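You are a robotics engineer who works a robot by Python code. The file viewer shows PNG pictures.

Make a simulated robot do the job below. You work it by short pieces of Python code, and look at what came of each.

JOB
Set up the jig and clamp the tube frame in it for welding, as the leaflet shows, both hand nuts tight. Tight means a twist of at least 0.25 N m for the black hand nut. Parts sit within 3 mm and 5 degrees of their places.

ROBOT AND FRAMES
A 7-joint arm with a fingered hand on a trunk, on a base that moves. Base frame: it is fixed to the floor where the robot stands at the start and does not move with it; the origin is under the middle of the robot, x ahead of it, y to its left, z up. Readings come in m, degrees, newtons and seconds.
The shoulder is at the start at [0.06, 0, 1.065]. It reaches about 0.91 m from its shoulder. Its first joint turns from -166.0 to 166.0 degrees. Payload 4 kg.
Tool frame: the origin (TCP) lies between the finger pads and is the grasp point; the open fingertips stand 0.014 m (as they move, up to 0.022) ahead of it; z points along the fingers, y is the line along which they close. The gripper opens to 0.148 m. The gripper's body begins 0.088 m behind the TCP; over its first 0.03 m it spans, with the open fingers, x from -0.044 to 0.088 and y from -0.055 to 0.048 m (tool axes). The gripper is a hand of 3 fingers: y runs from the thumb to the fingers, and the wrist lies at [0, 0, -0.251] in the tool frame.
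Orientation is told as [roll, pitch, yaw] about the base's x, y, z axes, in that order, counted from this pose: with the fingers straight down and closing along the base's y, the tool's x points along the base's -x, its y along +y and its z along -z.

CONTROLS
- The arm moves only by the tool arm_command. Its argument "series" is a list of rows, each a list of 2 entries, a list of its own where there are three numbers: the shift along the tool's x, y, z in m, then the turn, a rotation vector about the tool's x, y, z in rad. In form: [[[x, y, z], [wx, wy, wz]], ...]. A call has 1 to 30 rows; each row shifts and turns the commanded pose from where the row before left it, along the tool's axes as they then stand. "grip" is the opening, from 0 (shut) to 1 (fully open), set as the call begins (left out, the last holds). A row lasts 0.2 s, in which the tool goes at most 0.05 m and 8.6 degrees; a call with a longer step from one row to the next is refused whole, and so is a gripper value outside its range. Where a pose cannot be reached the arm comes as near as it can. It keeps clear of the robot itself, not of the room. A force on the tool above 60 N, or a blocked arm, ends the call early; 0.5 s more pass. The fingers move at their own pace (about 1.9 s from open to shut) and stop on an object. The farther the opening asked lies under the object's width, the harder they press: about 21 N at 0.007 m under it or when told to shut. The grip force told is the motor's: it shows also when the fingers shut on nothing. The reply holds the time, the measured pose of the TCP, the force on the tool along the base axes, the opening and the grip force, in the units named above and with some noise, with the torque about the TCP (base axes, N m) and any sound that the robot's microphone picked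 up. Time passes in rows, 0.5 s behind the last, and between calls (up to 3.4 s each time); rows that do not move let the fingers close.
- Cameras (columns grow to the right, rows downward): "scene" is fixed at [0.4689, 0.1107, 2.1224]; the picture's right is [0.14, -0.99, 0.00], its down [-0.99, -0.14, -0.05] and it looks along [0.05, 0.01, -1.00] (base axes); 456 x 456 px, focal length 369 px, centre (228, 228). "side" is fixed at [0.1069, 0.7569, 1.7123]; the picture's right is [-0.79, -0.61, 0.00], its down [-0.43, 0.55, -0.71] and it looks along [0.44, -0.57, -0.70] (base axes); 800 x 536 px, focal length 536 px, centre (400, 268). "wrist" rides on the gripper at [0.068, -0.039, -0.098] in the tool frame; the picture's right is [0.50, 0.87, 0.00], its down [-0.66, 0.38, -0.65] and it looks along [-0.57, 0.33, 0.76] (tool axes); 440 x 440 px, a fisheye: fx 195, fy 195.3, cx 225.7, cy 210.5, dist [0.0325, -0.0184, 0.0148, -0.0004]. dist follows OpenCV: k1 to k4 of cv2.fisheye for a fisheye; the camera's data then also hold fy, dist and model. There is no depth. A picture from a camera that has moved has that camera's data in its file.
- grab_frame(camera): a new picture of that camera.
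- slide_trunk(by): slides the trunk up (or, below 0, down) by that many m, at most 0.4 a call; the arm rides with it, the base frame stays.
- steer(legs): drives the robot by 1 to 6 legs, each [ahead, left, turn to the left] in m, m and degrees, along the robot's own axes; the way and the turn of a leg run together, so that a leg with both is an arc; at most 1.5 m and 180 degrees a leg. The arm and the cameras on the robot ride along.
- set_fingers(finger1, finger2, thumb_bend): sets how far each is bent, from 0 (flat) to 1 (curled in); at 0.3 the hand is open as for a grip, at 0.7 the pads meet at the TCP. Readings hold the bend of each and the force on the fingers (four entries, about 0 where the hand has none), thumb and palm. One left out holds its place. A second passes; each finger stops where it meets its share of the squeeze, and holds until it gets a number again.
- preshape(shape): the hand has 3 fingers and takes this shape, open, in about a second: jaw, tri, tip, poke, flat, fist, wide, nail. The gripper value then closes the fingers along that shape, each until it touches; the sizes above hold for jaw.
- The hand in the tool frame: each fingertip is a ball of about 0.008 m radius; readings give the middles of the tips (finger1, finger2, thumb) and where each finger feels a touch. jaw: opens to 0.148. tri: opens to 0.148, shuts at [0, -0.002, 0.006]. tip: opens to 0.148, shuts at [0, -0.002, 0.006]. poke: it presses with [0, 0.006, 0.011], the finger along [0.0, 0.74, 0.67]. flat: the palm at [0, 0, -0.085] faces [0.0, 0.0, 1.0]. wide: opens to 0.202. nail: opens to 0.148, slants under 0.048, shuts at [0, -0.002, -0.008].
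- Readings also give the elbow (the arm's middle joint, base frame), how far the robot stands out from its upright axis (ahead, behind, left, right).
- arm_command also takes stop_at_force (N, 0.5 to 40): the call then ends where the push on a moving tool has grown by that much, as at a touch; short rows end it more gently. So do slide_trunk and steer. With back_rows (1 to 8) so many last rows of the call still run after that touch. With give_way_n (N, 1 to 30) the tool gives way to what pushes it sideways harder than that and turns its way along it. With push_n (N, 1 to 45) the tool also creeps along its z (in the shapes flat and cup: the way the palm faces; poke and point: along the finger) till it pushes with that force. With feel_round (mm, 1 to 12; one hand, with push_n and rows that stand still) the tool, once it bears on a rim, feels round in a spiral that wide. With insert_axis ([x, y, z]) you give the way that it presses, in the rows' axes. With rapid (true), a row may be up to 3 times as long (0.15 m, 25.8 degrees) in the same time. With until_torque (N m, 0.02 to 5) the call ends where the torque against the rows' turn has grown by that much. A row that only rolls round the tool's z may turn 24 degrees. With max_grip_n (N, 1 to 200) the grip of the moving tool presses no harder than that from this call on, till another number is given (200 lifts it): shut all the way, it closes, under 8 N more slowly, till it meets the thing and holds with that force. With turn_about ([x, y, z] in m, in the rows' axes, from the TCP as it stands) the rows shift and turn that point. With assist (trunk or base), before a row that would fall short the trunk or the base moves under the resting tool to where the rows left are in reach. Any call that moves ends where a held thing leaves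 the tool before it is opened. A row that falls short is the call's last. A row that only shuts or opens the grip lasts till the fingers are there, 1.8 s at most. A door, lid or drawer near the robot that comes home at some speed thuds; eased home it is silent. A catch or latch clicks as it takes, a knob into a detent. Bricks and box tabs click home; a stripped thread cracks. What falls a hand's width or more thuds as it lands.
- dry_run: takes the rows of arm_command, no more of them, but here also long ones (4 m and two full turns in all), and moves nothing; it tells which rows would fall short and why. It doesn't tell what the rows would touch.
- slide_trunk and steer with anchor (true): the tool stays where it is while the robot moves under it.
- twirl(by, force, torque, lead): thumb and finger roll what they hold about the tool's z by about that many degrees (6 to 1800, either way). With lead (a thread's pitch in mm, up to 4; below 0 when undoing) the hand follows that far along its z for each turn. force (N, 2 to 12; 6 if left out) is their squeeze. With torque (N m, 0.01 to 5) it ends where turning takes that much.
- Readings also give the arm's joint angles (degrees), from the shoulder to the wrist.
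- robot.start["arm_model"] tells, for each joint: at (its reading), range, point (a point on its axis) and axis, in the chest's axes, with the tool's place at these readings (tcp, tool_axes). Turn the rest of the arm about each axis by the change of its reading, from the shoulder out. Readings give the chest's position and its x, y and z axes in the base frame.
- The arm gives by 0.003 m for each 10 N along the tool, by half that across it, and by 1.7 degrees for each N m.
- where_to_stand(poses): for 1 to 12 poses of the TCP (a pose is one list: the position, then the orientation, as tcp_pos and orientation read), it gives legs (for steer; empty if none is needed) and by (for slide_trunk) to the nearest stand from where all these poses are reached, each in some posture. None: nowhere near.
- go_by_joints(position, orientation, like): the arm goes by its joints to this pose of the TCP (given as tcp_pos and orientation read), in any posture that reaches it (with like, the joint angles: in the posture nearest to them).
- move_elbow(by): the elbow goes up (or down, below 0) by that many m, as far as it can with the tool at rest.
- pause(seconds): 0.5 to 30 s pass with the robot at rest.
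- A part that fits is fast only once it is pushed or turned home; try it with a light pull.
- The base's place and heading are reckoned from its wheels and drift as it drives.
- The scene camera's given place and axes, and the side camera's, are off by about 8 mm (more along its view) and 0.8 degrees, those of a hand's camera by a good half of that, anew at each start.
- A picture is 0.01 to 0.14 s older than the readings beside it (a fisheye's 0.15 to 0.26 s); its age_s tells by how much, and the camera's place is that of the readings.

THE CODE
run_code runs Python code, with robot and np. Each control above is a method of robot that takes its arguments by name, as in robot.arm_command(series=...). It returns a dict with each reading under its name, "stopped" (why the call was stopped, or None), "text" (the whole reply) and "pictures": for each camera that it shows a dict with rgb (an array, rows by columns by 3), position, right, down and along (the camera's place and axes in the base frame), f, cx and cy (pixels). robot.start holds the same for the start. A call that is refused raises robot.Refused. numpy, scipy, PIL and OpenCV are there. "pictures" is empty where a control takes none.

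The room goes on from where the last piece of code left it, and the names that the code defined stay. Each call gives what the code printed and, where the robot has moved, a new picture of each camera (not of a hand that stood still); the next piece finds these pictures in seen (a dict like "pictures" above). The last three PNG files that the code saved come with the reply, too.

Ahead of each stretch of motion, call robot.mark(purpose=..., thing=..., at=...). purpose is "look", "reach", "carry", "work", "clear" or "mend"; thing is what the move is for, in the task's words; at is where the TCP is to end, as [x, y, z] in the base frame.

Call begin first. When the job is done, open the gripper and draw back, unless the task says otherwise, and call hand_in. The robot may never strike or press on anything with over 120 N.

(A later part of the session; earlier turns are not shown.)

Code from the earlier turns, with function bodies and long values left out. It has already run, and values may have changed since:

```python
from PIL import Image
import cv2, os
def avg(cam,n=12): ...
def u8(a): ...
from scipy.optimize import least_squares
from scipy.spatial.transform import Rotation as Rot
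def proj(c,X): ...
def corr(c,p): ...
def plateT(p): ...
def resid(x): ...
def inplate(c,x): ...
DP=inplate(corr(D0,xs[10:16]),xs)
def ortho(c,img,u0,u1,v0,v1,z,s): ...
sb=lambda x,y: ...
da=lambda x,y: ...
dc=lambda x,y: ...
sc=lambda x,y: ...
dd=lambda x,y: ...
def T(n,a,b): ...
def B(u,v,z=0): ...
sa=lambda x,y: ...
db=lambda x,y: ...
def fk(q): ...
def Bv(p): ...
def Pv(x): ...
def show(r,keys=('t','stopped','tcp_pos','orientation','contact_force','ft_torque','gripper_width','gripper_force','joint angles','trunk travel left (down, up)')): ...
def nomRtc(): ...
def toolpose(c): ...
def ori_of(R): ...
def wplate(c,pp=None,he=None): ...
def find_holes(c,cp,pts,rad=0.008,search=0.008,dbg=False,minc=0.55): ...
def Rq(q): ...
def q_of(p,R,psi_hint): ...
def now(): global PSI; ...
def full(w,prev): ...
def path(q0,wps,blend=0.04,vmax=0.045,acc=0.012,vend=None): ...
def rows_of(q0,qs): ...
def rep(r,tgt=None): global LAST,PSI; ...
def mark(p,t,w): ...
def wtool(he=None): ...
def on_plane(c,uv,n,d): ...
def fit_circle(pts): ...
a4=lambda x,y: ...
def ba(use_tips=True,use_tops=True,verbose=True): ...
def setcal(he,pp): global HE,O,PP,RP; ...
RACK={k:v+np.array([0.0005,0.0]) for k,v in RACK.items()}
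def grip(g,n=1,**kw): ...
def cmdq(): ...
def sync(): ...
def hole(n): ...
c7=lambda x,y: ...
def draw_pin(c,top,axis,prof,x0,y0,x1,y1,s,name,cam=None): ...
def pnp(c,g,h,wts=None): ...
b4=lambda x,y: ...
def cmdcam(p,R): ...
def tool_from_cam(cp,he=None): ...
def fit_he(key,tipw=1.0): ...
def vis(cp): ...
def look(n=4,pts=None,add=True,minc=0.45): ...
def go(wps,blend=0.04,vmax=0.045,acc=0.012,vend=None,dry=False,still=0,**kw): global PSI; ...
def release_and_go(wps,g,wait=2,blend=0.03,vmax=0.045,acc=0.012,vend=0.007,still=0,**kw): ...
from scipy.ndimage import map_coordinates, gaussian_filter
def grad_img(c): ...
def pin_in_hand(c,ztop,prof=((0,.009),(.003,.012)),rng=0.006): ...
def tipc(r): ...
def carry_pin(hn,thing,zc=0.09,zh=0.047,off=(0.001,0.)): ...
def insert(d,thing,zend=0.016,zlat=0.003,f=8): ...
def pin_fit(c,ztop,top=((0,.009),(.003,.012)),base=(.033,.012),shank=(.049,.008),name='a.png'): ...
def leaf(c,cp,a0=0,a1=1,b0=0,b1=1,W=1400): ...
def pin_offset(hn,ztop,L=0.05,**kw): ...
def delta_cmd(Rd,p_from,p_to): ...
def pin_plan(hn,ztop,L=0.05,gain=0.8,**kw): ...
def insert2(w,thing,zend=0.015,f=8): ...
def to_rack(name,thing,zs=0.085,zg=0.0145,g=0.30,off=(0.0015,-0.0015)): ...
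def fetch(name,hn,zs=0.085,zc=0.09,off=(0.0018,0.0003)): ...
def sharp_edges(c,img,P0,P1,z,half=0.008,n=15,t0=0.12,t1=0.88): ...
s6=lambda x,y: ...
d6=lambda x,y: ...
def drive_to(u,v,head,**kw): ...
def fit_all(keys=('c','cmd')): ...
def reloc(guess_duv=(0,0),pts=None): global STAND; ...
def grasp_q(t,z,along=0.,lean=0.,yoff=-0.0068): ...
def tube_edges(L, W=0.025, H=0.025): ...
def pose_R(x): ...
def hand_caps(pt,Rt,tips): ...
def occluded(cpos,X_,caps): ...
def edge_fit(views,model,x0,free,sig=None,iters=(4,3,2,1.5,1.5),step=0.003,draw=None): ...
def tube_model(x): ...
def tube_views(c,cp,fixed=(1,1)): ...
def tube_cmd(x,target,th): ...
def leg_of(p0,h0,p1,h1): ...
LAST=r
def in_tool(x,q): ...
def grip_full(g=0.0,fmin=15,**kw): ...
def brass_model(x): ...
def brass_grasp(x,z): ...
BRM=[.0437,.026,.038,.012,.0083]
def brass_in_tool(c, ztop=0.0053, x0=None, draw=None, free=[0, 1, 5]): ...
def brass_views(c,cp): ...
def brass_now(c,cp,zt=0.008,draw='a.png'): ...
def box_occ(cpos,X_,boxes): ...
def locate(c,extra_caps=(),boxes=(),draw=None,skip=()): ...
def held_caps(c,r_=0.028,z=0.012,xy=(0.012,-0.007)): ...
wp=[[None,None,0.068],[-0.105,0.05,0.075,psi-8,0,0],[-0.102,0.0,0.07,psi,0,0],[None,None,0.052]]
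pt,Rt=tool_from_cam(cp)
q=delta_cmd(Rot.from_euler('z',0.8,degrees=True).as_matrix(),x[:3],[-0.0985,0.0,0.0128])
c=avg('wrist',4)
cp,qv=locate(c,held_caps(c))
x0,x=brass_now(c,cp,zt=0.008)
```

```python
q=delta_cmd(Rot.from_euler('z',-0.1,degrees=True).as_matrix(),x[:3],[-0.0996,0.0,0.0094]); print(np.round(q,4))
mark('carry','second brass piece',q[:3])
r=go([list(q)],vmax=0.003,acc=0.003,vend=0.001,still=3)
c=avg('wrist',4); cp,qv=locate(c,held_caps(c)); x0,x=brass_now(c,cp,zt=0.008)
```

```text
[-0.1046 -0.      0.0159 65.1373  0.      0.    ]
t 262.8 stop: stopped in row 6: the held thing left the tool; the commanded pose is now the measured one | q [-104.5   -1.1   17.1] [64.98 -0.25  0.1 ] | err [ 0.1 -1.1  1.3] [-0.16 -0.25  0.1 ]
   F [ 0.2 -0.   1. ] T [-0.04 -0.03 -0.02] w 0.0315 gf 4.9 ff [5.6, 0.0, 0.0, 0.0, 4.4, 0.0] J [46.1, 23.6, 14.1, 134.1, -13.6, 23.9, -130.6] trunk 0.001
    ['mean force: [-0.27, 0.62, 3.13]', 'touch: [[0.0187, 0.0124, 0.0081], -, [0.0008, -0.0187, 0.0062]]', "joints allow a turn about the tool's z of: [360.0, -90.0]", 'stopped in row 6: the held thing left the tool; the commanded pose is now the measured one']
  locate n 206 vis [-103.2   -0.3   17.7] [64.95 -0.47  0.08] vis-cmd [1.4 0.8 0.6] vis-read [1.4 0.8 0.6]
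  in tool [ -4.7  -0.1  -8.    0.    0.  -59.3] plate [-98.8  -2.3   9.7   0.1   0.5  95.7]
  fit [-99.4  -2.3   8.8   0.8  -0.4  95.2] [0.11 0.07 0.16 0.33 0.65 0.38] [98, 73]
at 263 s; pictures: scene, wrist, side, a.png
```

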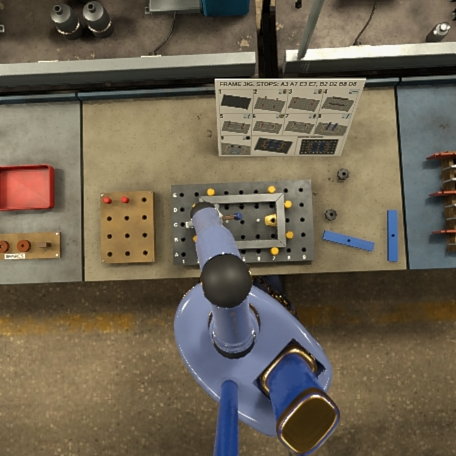

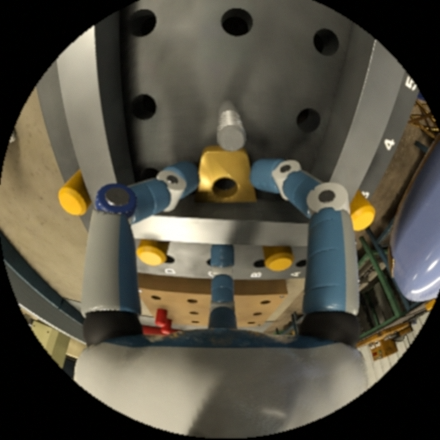

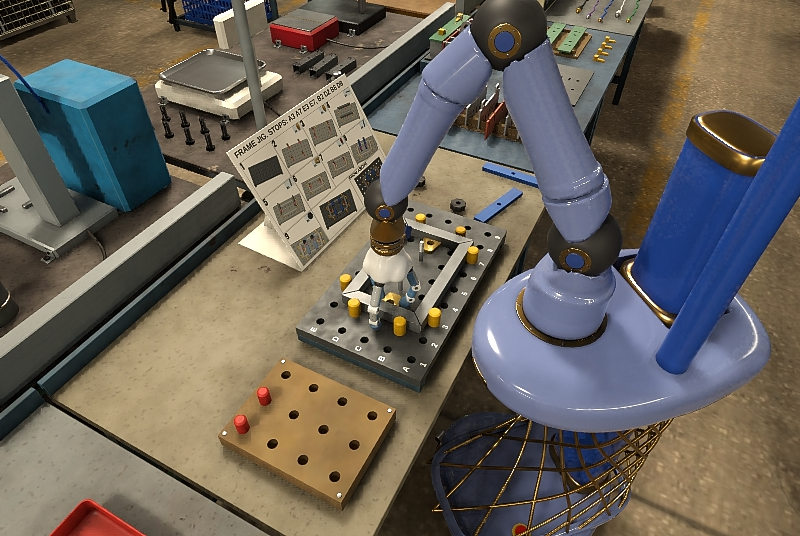

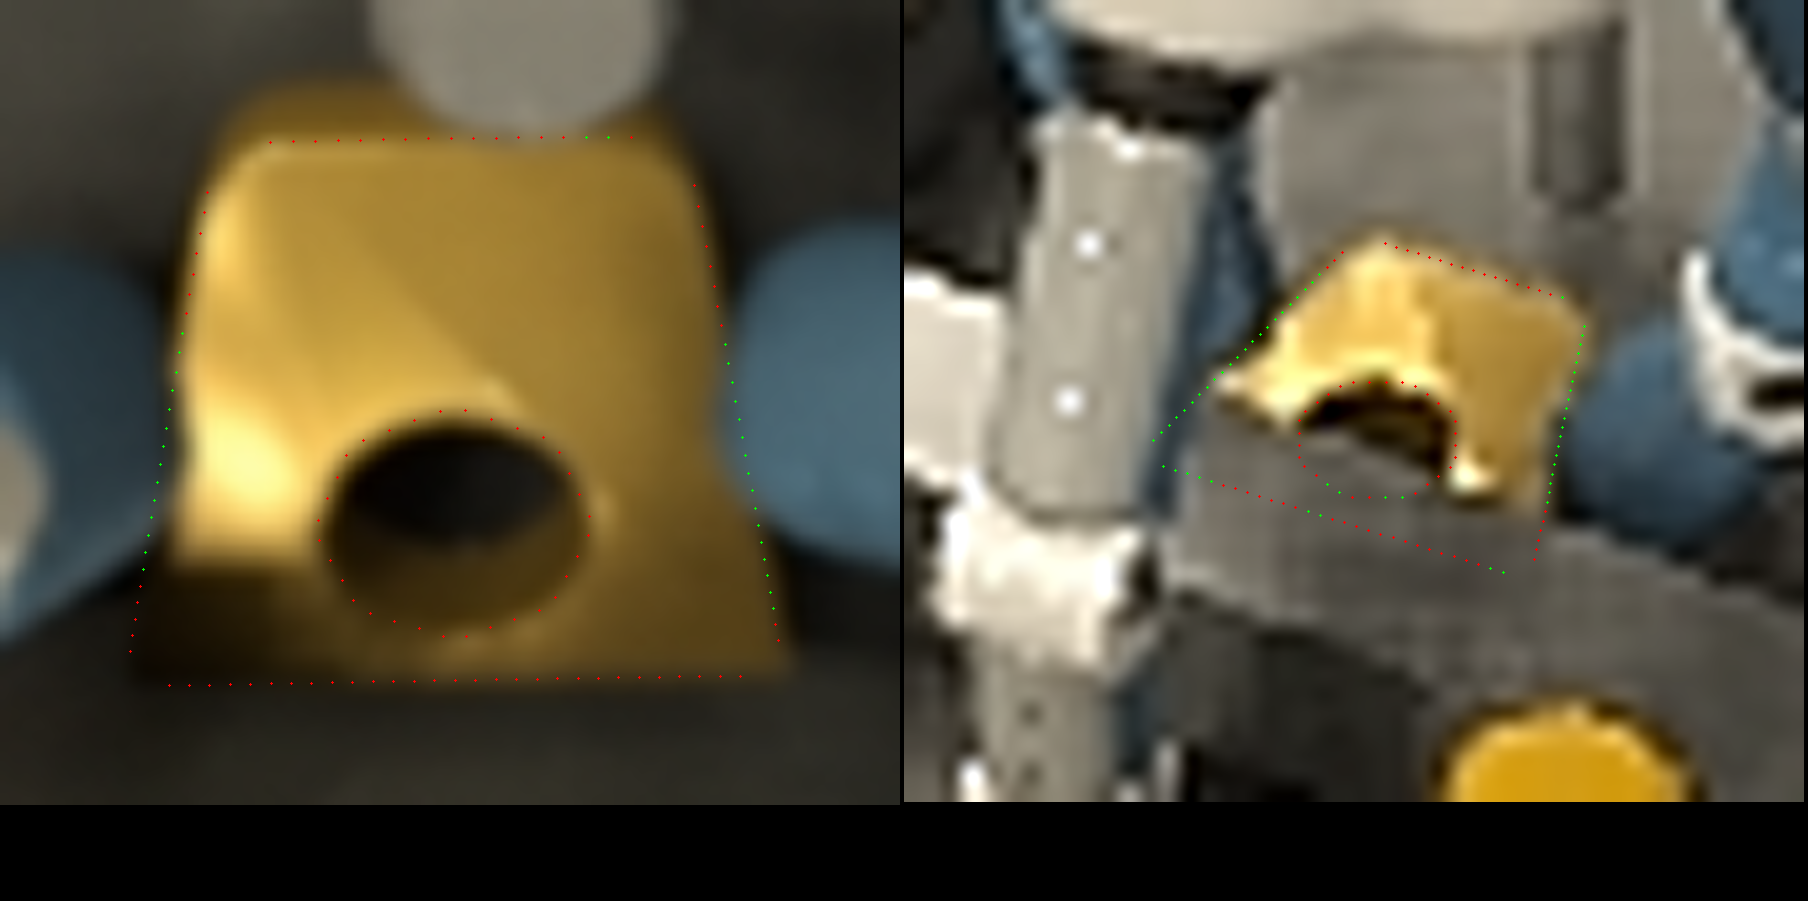

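```python
q=delta_cmd(Rot.from_euler('z',-5.2,degrees=True).as_matrix(),[-0.0992,-0.0023,0.0095],[-0.0998,0.0,0.0099]); print(np.round(q,4))
mark('mend','second brass piece',q[:3])
r=go([list(q)],vmax=0.003,acc=0.002,vend=0.001,still=3)
c=avg('wrist',4); cp,qv=locate(c,held_caps(c)); x0,x=brass_now(c,cp,zt=0.008)
```

```text
[-0.105   0.0016  0.0175 59.7777 -0.2395  0.1268]
t 265.3 stop: stopped in row 10: the held thing left the tool; the commanded pose is now the measured one | q [-104.8    2.9   18.5] [61.04 -0.43  0.06] | err [0.2 1.3 0.9] [ 1.27 -0.19 -0.06]
   F [2.6 0.4 2.1] T [-0.   -0.07  0.02] w 0.0319 gf 3.1 ff [4.2, 0.0, 0.1, 0.1, 2.3, 0.1] J [45.2, 23.8, 13.2, 133.3, -12.7, 24.3, -127.4] trunk 0.001
    ['touch: [[0.0227, 0.011, 0.0109], -, [0.002, -0.0189, 0.0059]]', "joints allow a turn about the tool's z of: [360.0, -90.0]", 'stopped in row 10: the held thing left the tool; the commanded pose is now the measured one']
  locate n 207 vis [-103.9    2.4   17.5] [60.93 -0.47  0.01] vis-cmd [ 0.9 -0.5 -0.9] vis-read [ 0.9 -0.5 -0.9]
  in tool [ -3.5   0.5  -8.    0.    0.  -60.7] plate [-101.     0.2    9.6    0.     0.5   90.3]
  fit [-100.8    0.2    9.9    0.3   -0.1   90. ] [0.1  0.06 0.15 0.3  0.52 0.27] [102, 85]
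at 265 s; pictures: scene, wrist, side, a.png
```

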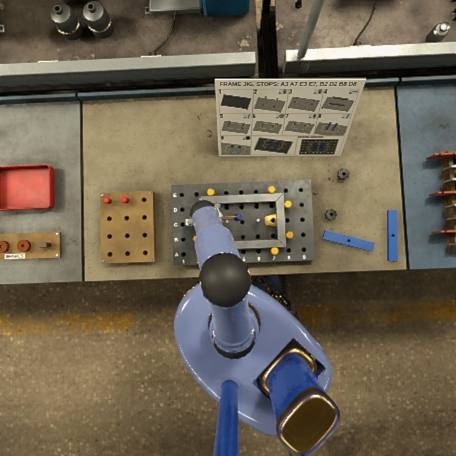

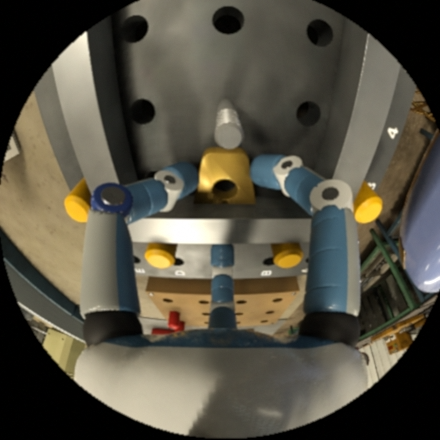

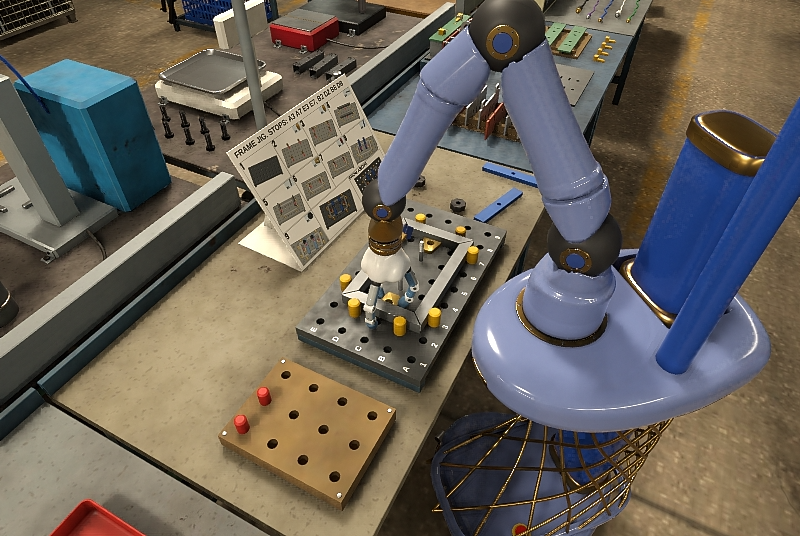

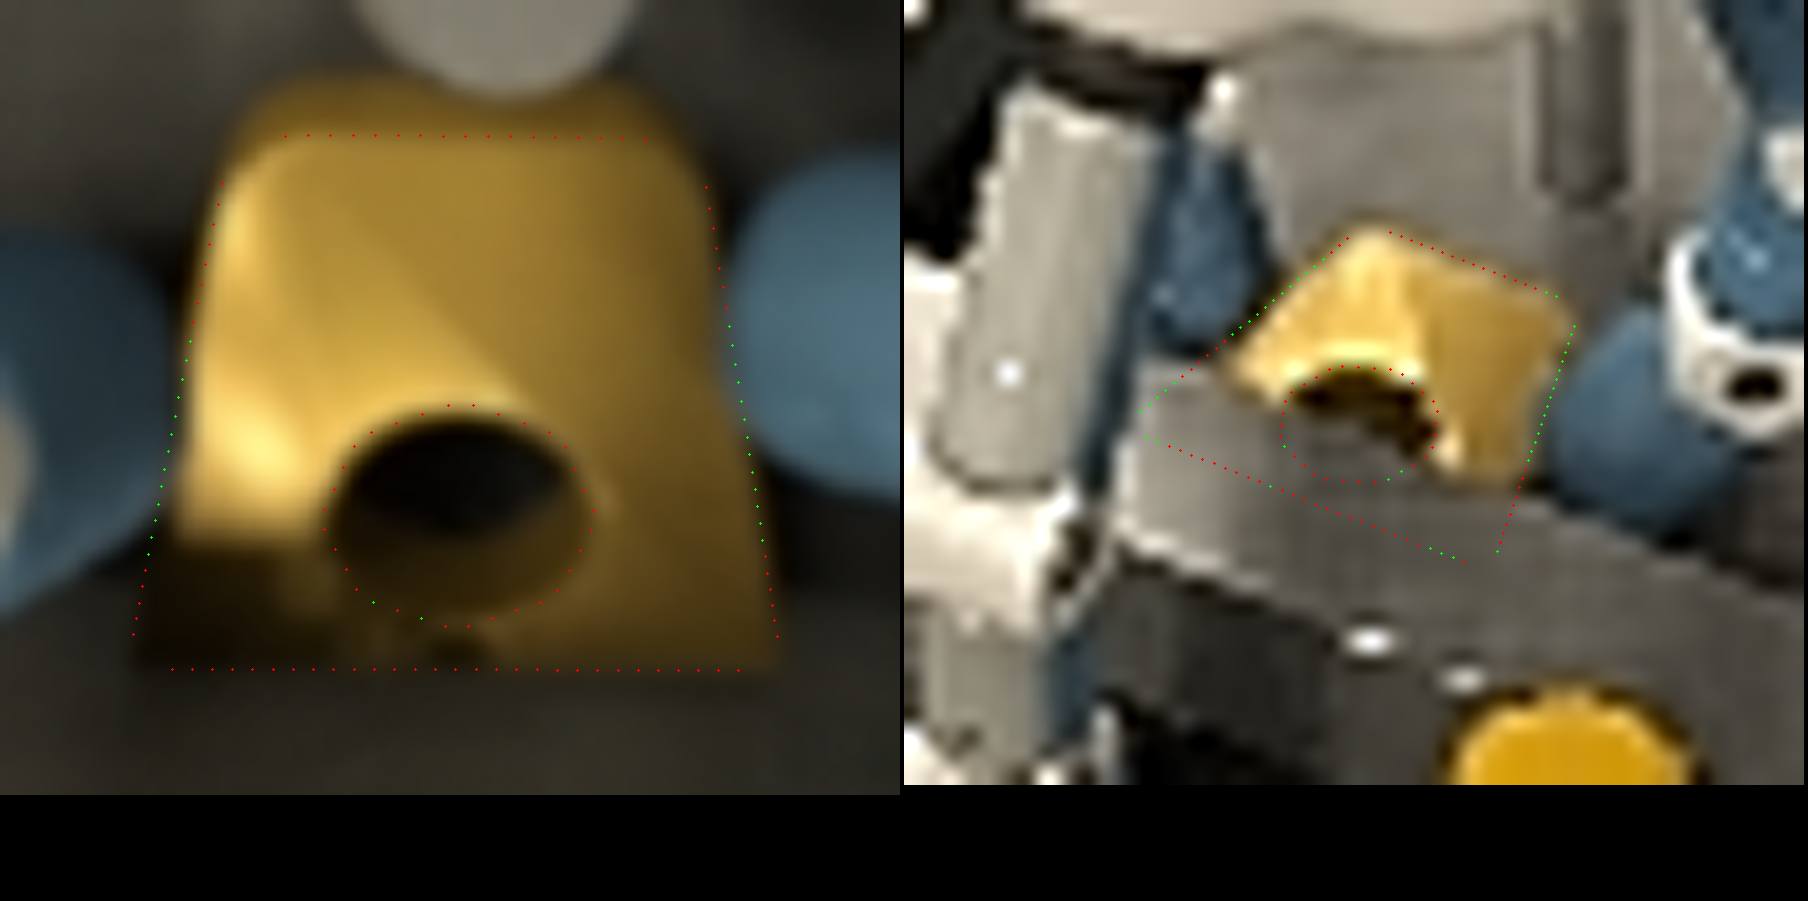

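```python
print(LAST['text'])
mark('clear','second brass piece',cmdq()[:3])
r=robot.set_fingers(finger1=0.54,thumb_bend=0.54); rep(r)
c=avg('wrist',4); cp,qv=locate(c,held_caps(c)); x0,x=brass_now(c,cp,zt=0.008)
print({k:np.round(v,4) for k,v in RACK.items()})
```

```text
t: 265.3
tcp_pos: [0.563, 0.2051, 0.916]
orientation: [0.3, 0.2, 70.9]
contact_force: [0.8, -2.5, 2.1]
ft_torque: [-0.07, -0.01, 0.02]
gripper_width: 0.0319
gripper_force: 3.1
shape: fingers
bend: [0.58, 0.43, 0.61]
finger forces: [4.2, 0.0, 0.1, 0.1, 2.3, 0.1]
fingertips: [[0.0239, 0.015, 0.0069], [-0.0493, 0.0292, 0.0063], [-0.0003, -0.0252, 0.0066]]
touch: [[0.0227, 0.011, 0.0109], -, [0.002, -0.0189, 0.0059]]
joint angles: [45.2, 23.8, 13.2, 133.3, -12.7, 24.3, -127.4]
elbow: [0.4249, 0.1218, 1.4448]
joints allow a turn about the tool's z of: [360.0, -90.0]
trunk travel left (down, up): [-0.589, 0.001]
robot x, y, heading: [0.2232, 0.0343, 55.0]
stands out: [0.396, 0.336, 0.328, 0.322]
chest position: [0.2253, 0.0349, 1.1543]
chest axes: [[0.5739, 0.8189, 0.0001], [-0.8189, 0.5739, 0.0001], [0.0, -0.0002, 1.0]]
stopped in row 10: the held thing left the tool; the commanded pose is now the measured one
t 266.4 stop: None | q [-105.2    1.9   18.1] [61.15 -0.39 -0.04] 
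   F [-0.3  0.4  0.5] T [ 0.02  0.03 -0.04] w 0.0507 gf 0.0 ff [0.0, 0.0, 0.0, 0.0, 0.0, 0.0] J [45.2, 23.8, 13.2, 133.3, -12.6, 24.3, -127.4] trunk 0.001
    ['mean force: [-0.08, -0.7, 0.45]']
  locate n 207 vis [-104.5    2.2   17.9] [61.   -0.42  0.03] vis-cmd [ 0.3 -0.7 -0.6] vis-read [ 0.7  0.3 -0.2]
  in tool [ -3.7  -0.9  -8.    0.    0.  -60.9] plate [-100.8    1.2    9.9    0.     0.4   90.1]
  fit [-101.     1.2    9.6   -0.1    0.3   90.1] [0.09 0.05 0.12 0.37 0.55 0.28] [130, 112]
{'y00': array([-0.449 , -0.0897]), 'y01': array([-0.389 , -0.0897]), 'y02': array([-0.329 , -0.0897]), 'y10': array([-0.449 , -0.0297]), 'y11': array([-0.389 , -0.0297]), 'y12': array([-0.329 , -0.0297]), 'y20': array([-0.449 ,  0.0303]), 'y21': array([-0.389 ,  0.0303]), 'y22': array([-0.329 ,  0.0303]), 'y30': array([-0.449 ,  0.0903]), 'y31': array([-0.389 ,  0.0903]), 'y32': array([-0.329 ,  0.0903])}
at 266 s; pictures: scene, wrist, side, a.png
```

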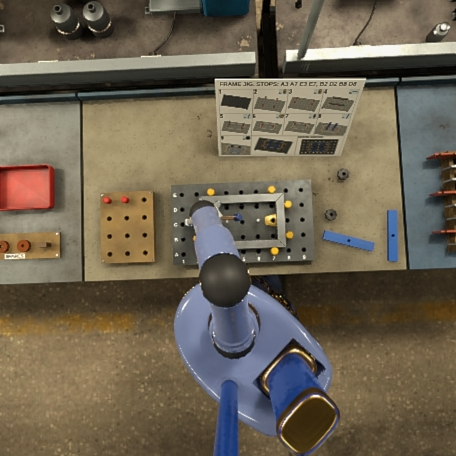

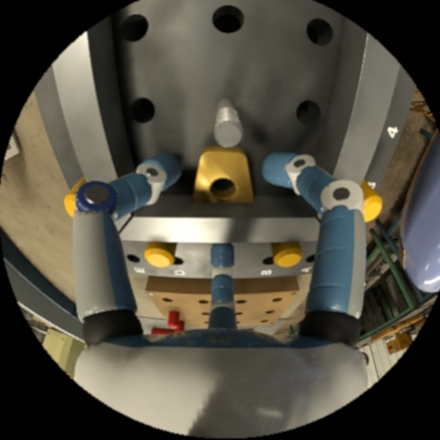

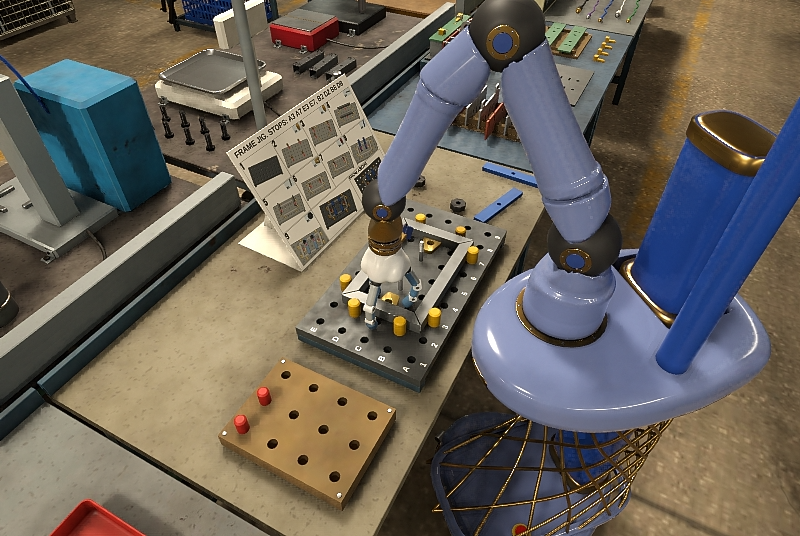

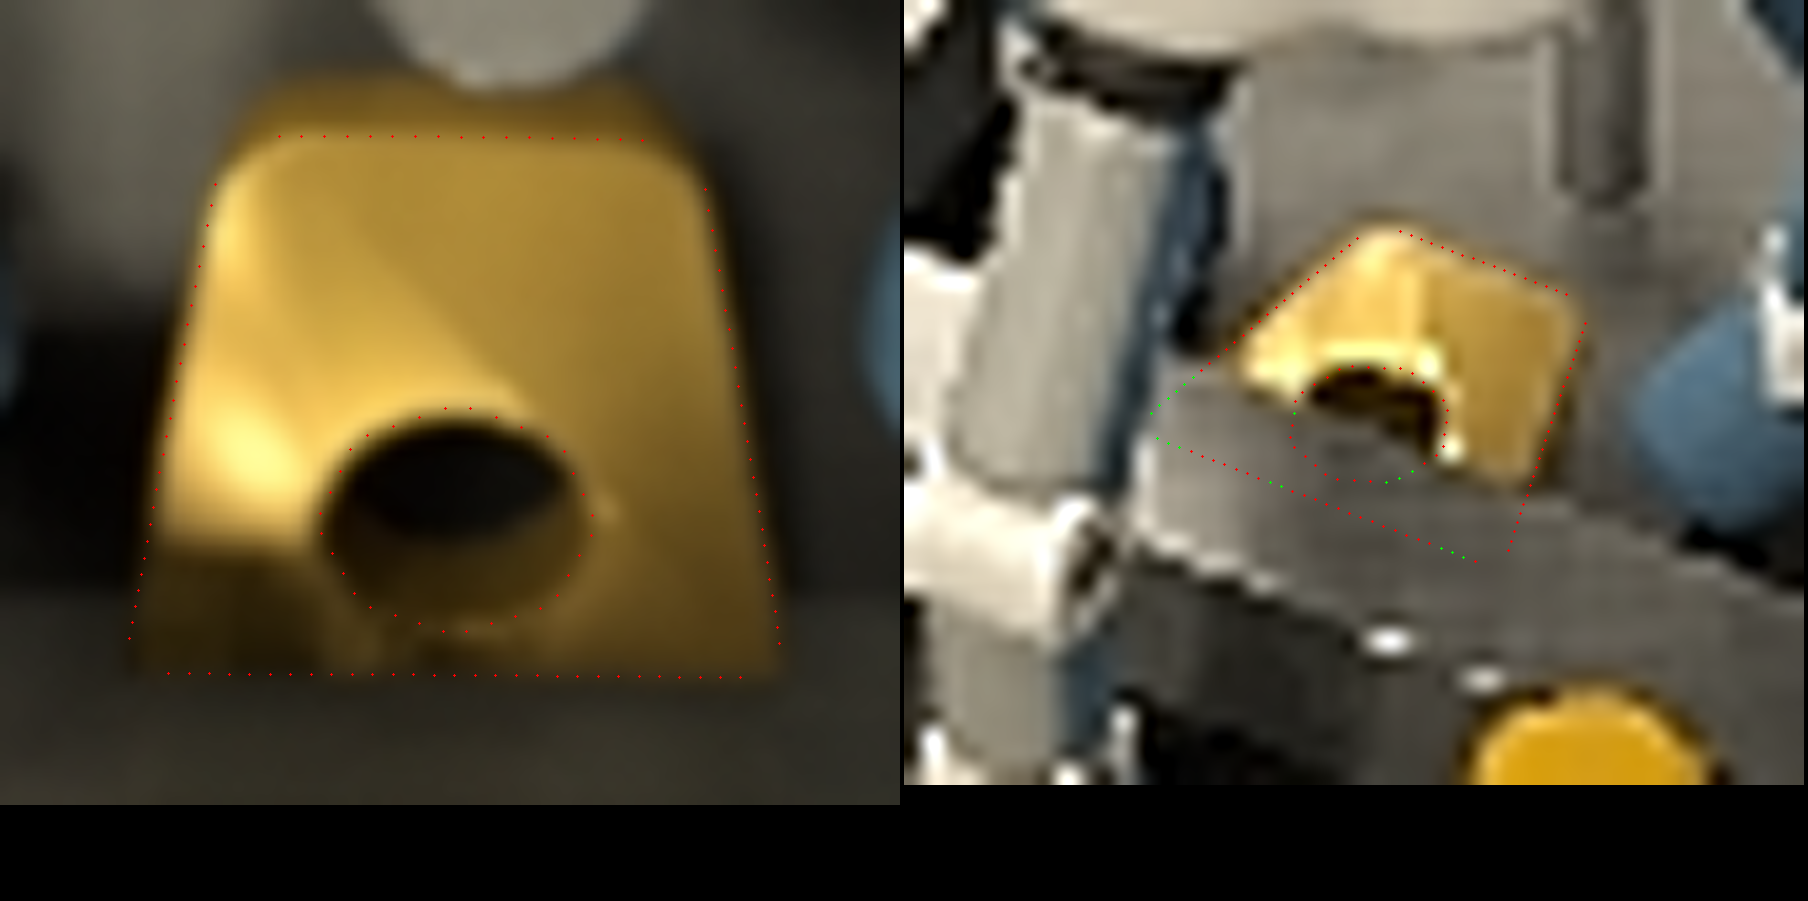

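```python
p=RACK['y31']; w=[p[0]+0.0003,p[1]-0.0012,0.048,60,0,0]
wp=[[None,None,0.08],[w[0],w[1],0.08,60,0,0],w]
go(wp,blend=[0.025,0.03],vend=0.007,still=2,dry=True)
mark('reach','first red pin',[w[0],w[1],0.02])
r=go(wp,blend=[0.025,0.03],vend=0.007,still=2)
```

```text
15 every row is in reach
fingertips at the last pose, as now bent (base frame): [[0.569, 0.476, 0.939], [0.588, 0.558, 0.939], [0.634, 0.488, 0.939]]
t 269.7 stop: None | q [-388.    85.6   47.8] [60.13  0.06  0.01] | err [ 0.7 -3.5 -0.2] [0.13 0.06 0.01]
   F [ 0.4  0.6 -0.8] T [ 0.    0.02 -0.02] w 0.0504 gf 0.0 ff [0.0, 0.0, 0.1, 0.0, 0.0, 0.0] J [15.6, 45.2, 17.3, 85.0, -15.4, 52.1, -98.6] trunk 0.001
    ['mean force: [0.36, 0.33, -0.03]', "joints allow a turn about the tool's z of: [320.0, -100.0]"]
at 270 s; pictures: scene, wrist, side
```

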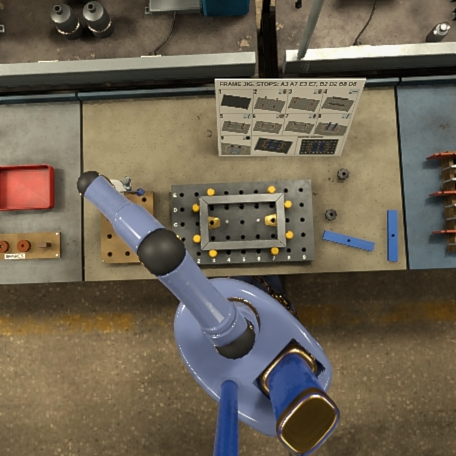

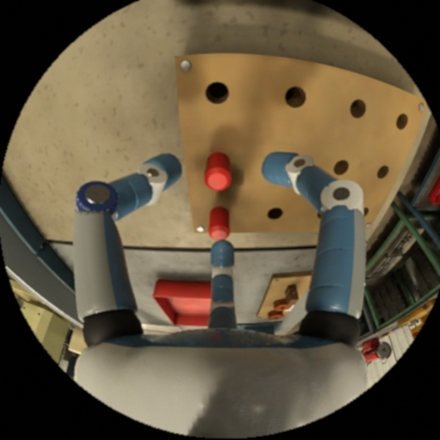

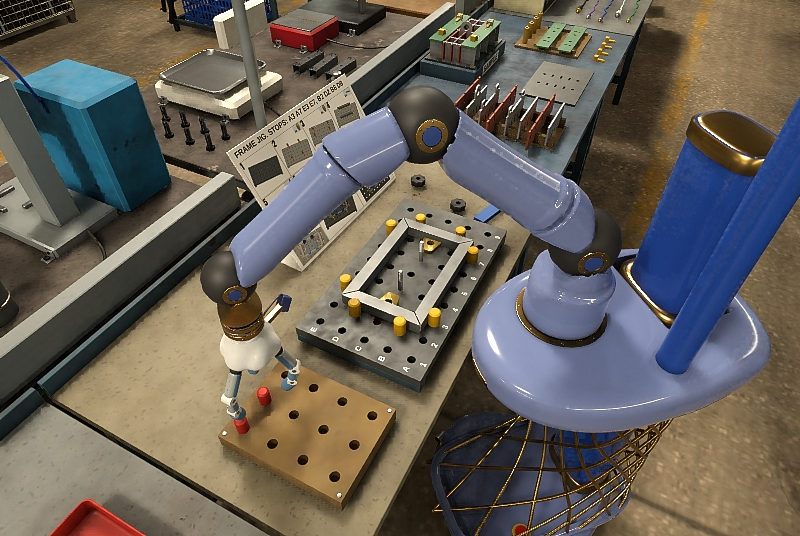

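```python
def ring_fit(cp0,img,rings,caps,prior=(.003,.003,.003,.004,.004,.004),draw=None,iters=(6,4,3,2,1.5)):
    t=np.linspace(0,2*np.pi,24,endpoint=False); ring=np.c_[np.cos(t),np.sin(t),0*t]; tan=np.c_[-np.sin(t),np.cos(t),0*t]
    P_=np.vstack([np.array(g[:3])+g[3]*ring for g in rings]); D_=np.tile(tan,(len(rings),1)); k=~occluded(cp0['position'],P_,caps); P_,D_=P_[k],D_[k]; x=np.zeros(6)
    for rg in iters:
        cam=corr(cp0,x); p=proj(cam,P_); tt=proj(cam,P_+D_*1e-4)-p; tt/=np.linalg.norm(tt,axis=1)[:,None]; n=np.c_[-tt[:,1],tt[:,0]]
        ok=(np.hypot(p[:,0]-225.7,p[:,1]-210.5)<217)&(p.min(1)>4); s=np.arange(-rg-1,rg+1.01,0.2); Q=p[:,None]+s[None,:,None]*n[:,None]-.5
        v=np.stack([map_coordinates(img[...,j]/255,[Q[...,1],Q[...,0]],order=3,mode='nearest') for j in range(3)],-1)
        g=np.linalg.norm(np.gradient(v,axis=1),axis=2)*5; gi=g*(np.abs(s)<=rg); kk=gi.argmax(1); gm=gi.max(1)
        wv=np.clip(g-0.6*gm[:,None],0,None)*(np.abs(s[None]-s[kk][:,None])<1.3); off=(wv*s).sum(1)/(wv.sum(1)+1e-12)
        ok&=(gm>0.02)&(np.abs(s[kk])<rg-0.05); m=p+off[:,None]*n; wt=np.clip(gm/0.05,0,1)/0.4
        x=least_squares(lambda y:np.r_[(((proj(corr(cp0,y),P_)-m)*n).sum(1)*wt)[ok],y/np.array(prior)],x,loss='cauchy',x_scale=0.001).x
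    cp=corr(cp0,x); qv=vis(cp); print('  rings n',ok.sum(),'vis',np.round(qv[:3]*1000,1),np.round(qv[3:],2),'vis-cmd',np.round((qv-cmdq())[:3]*1000,1),'vis-read',np.round((qv-now())[:3]*1000,1))
    if draw:
        im=cv2.resize(u8(img),None,fx=3,fy=3,interpolation=cv2.INTER_CUBIC)
        for a in proj(cp,P_)[ok]*3: cv2.circle(im,(int(a[0]),int(a[1])),1,(255,0,0),-1)
        Image.fromarray(im[:900]).save(draw)
    return cp,qv
def rack_locate(c,skip=('y30','y31'),draw=None):
    cp0=wplate(c); pt,Rt=tool_from_cam(cp0); caps,body=hand_caps(pt,Rt,LAST['fingertips'])
    return ring_fit(cp0,c['rgb'],[(*v,-0.008,0.0083) for k,v in RACK.items() if k not in skip],caps+body[:1],draw=draw)
def show_rings(cam,img,rings,name,pad=14,size=900,col=(0,255,0)):
    t=np.linspace(0,2*np.pi,48); ring=np.c_[np.cos(t),np.sin(t),0*t]
    p=proj(cam,np.vstack([np.array(g[:3])+g[3]*ring for g in rings])); lo=np.clip(p.min(0)-pad,0,None).astype(int); hi=np.minimum(p.max(0)+pad,img.shape[1::-1]).astype(int); s=size/max(hi-lo)
    im=cv2.resize(u8(img)[lo[1]:hi[1],lo[0]:hi[0]],None,fx=s,fy=s,interpolation=cv2.INTER_CUBIC)
    for a in (p-lo)*s: cv2.circle(im,(int(a[0]),int(a[1])),1,col,-1)
    if name: Image.fromarray(im).save(name)
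    return im
c=avg('wrist',6); cp,qv=rack_locate(c,draw='b.png')
R_=[]
for k in('y31','y30'):
    p=RACK[k]; R_+=[(*p,-0.008,0.010),(*p,0.0175,0.010),(*p,0.020,0.0075)]
show_rings(cp,c['rgb'],R_,'a.png')
```

```text
rings n 151 vis [-386.5   87.2   48. ] [59.96 -0.04  0.29] vis-cmd [ 2.2 -1.9  0. ] vis-read [1.4 1.6 0.3]
at 270 s; pictures: b.png, a.png
```

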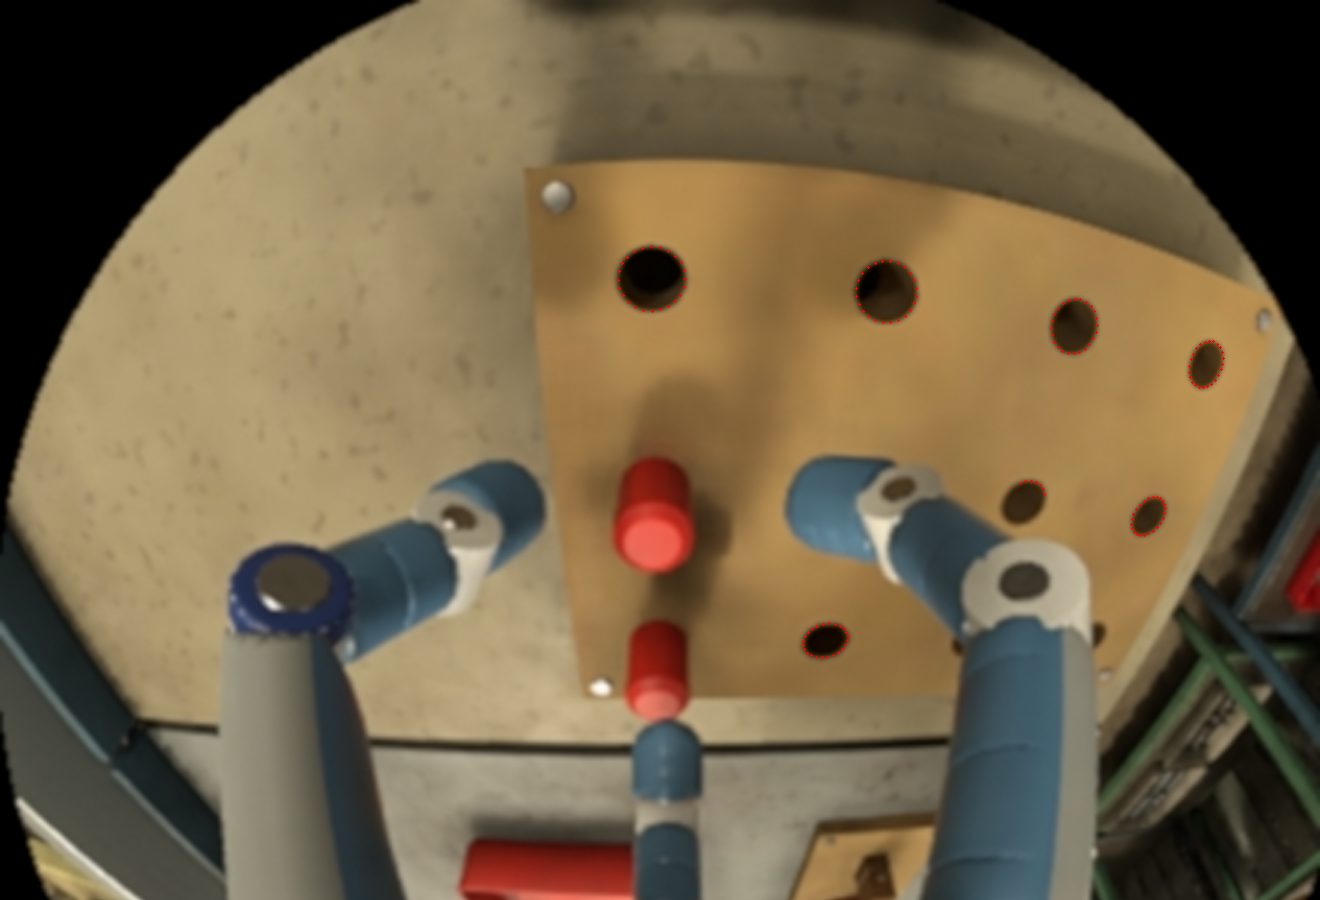

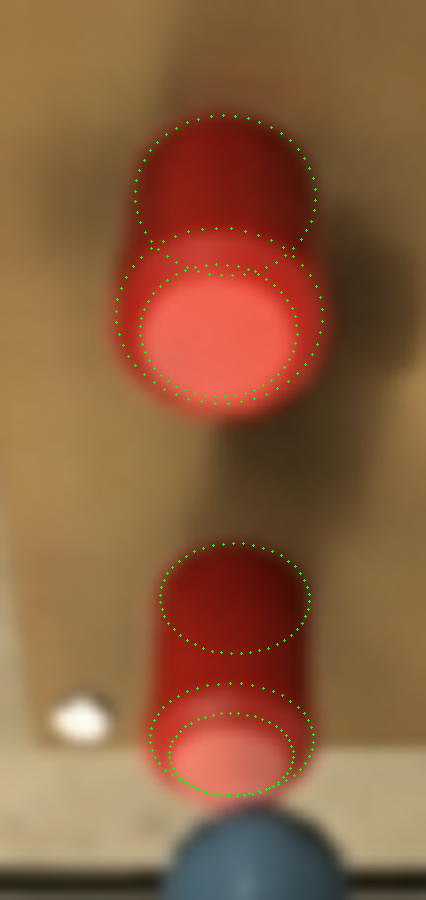

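```python
ims=[]
for (r1,z1,r2,z2) in [(0.0105,0.018,0.0075,0.021),(0.0105,0.019,0.0075,0.022),(0.0105,0.0175,0.0073,0.0205)]:
    R_=[]
    for k in('y31','y30'):
        p=RACK[k]; R_+=[(*p,-0.008,r1),(*p,z1,r1),(*p,z2,r2)]
    ims.append(show_rings(cp,c['rgb'],R_,None))
h=min(i.shape[0] for i in ims); Image.fromarray(np.hstack([i[:h] for i in ims])).save('a.png')
s=avg('side',6); ims=[]
for (r1,z1,r2,z2) in [(0.0105,0.018,0.0075,0.021)]:
    R_=[]
    for k in('y31','y30'):
        p=RACK[k]; R_+=[(*p,-0.008,r1),(*p,z1,r1),(*p,z2,r2)]
    show_rings(DP,s['rgb'],R_,'b.png')
```

```text
at 270 s; pictures: a.png, b.png
```

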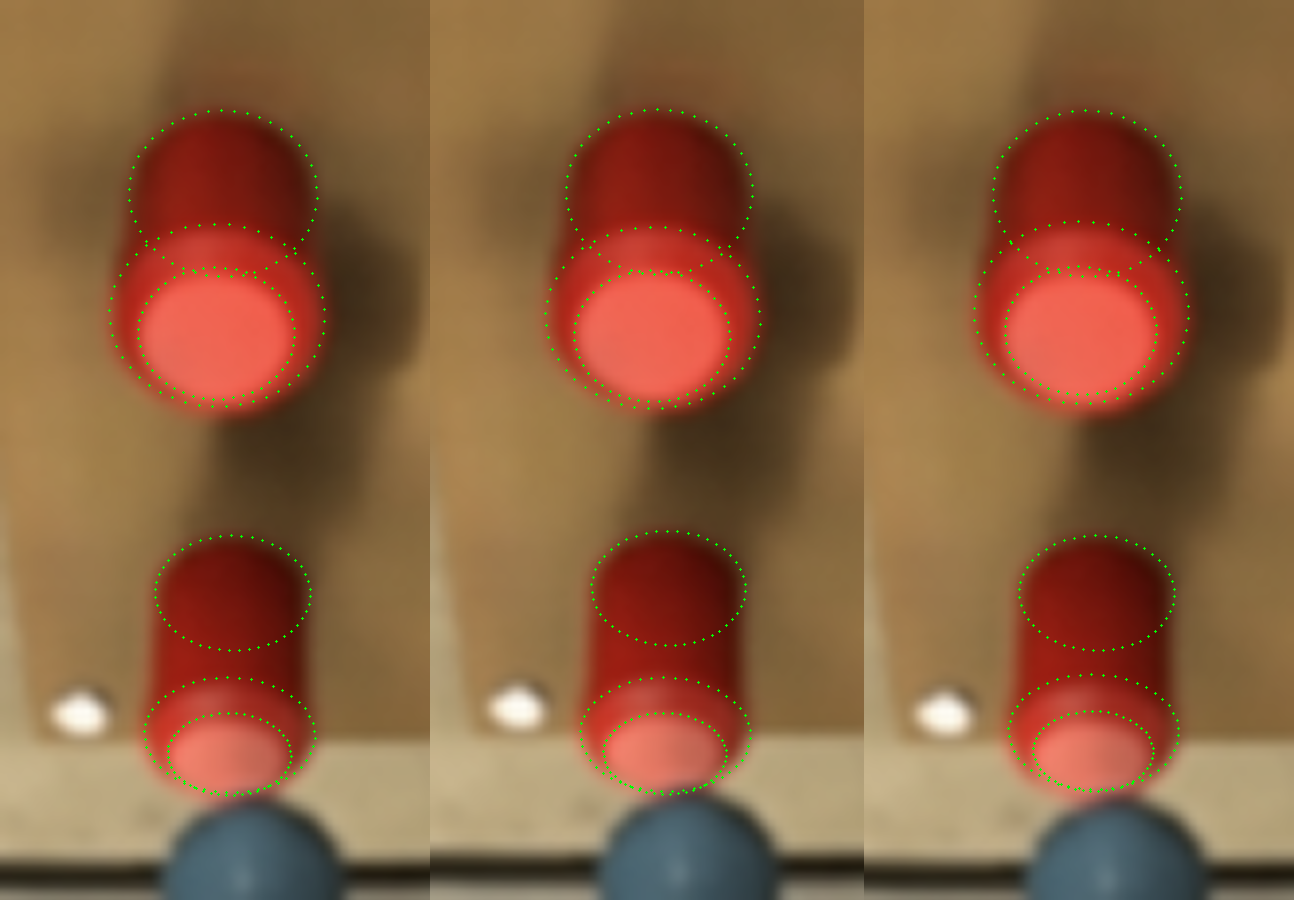

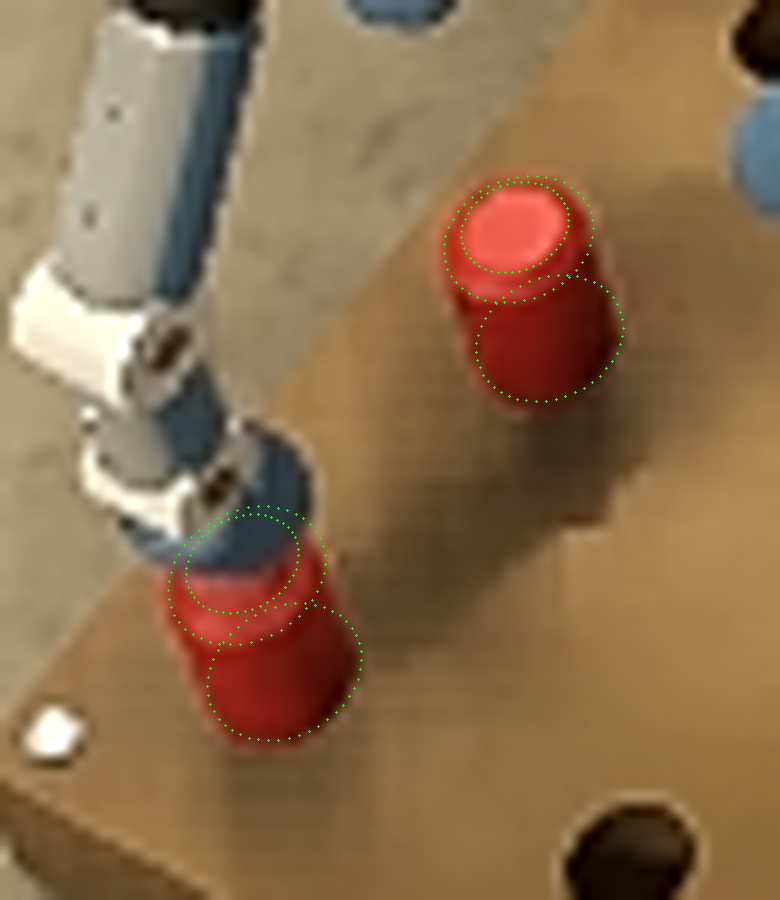

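```python
p=RACK['y31']; d=np.array([p[0],p[1],0.0213])-qv[:3]; w=cmdq(); w[:3]+=d; print(np.round(w,4))
mark('reach','first red pin',w[:3])
r=go([[w[0],w[1],0.040,60,0,0],list(w)],blend=0.004,vmax=0.008,acc=0.002,vend=0.003,still=1,grip=0.28)
print(np.round(np.array(LAST['fingertips'])*1000,1))
c=avg('wrist',3); cp,qv=rack_locate(c)
```

```text
[-0.3912  0.0922  0.0213 60.      0.      0.    ]
t 271.5 stop: None | q [-391.8   90.    20.1] [60.14 -0.04  0.09] | err [-0.6 -2.2 -1.2] [ 0.14 -0.04  0.09]
   F [ 1.3 -0.5 -0.1] T [0.03 0.05 0.04] w 0.0406 gf 0.1 ff [0.0, 0.8, 0.1, 0.0, 0.1, 0.1] J [15.1, 48.6, 16.7, 83.9, -16.2, 49.8, -98.2] trunk 0.001
    ['touch: [-, [-0.043, 0.0259, -0.0025], -]', "joints allow a turn about the tool's z of: [320.0, -100.0]"]
[[ 24.9  14.2   6. ]
 [-24.7  14.4   5.5]
 [ -0.8 -28.    6. ]]
  rings n 150 vis [-389.6   91.    20.2] [59.99 -0.06  0.34] vis-cmd [ 1.6 -1.2 -1.1] vis-read [2.1 1.  0.1]
at 272 s; pictures: scene, wrist, side
```

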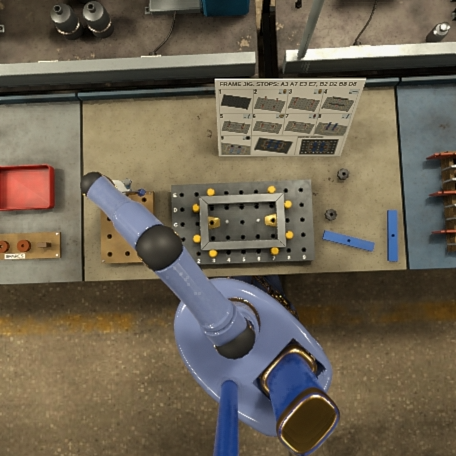

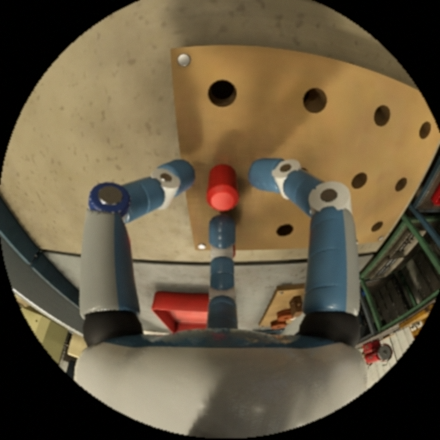

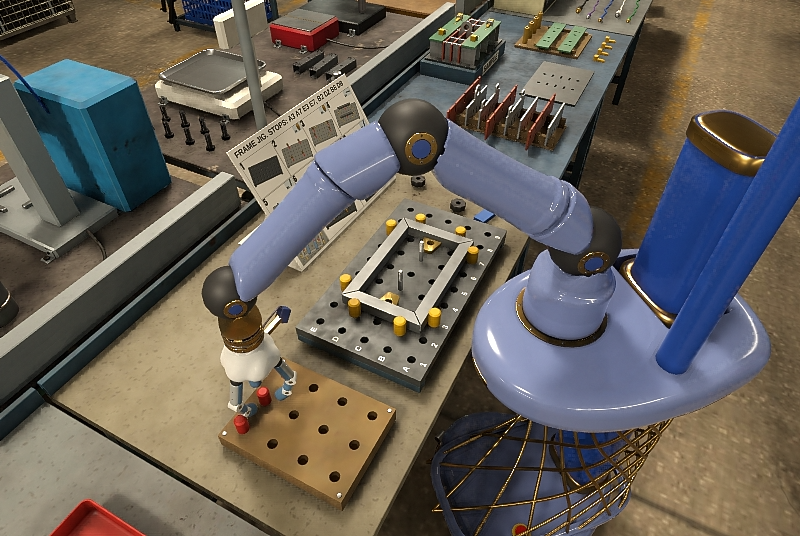

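```python
mark('reach','first red pin',cmdq()[:3])
w=cmdq(); w[0]+=0.0005; w[1]-=0.0006; w[2]+=0.0012
r=go([list(w)],vmax=0.004,acc=0.004,still=4,grip=0.0,max_grip_n=20)
print(np.round(np.array(LAST['fingertips'])*1000,1))
c=avg('wrist',3); cp,qv=rack_locate(c)
```

```text
t 273.0 stop: None | q [-391.4   89.7   20.8] [60.03 -0.02  0.04] | err [-0.8 -1.9 -1.7] [ 0.03 -0.02  0.04]
   F [ 0.8 -0.2  0. ] T [ 0.01 -0.02  0.01] w 0.0164 gf 20.0 ff [12.8, 11.5, 0.0, 0.0, 12.9, 0.0] J [15.1, 48.5, 16.7, 84.0, -16.2, 49.9, -98.2] trunk 0.001
    ['mean force: [0.19, 0.0, 0.3]', 'touch: [[0.0104, 0.0072, 0.0065], [-0.0072, 0.0058, 0.0046], [0.0011, -0.0092, 0.0054]]', "joints allow a turn about the tool's z of: [320.0, -100.0]"]
[[ 14.9   8.4   5.2]
 [-13.    6.6   5.1]
 [ -0.6 -14.6   5.2]]
  rings n 172 vis [-389.    90.9   21.2] [59.99 -0.03  0.26] vis-cmd [ 1.7 -0.7 -1.3] vis-read [2.5 1.2 0.4]
at 273 s; pictures: scene, wrist, side
```

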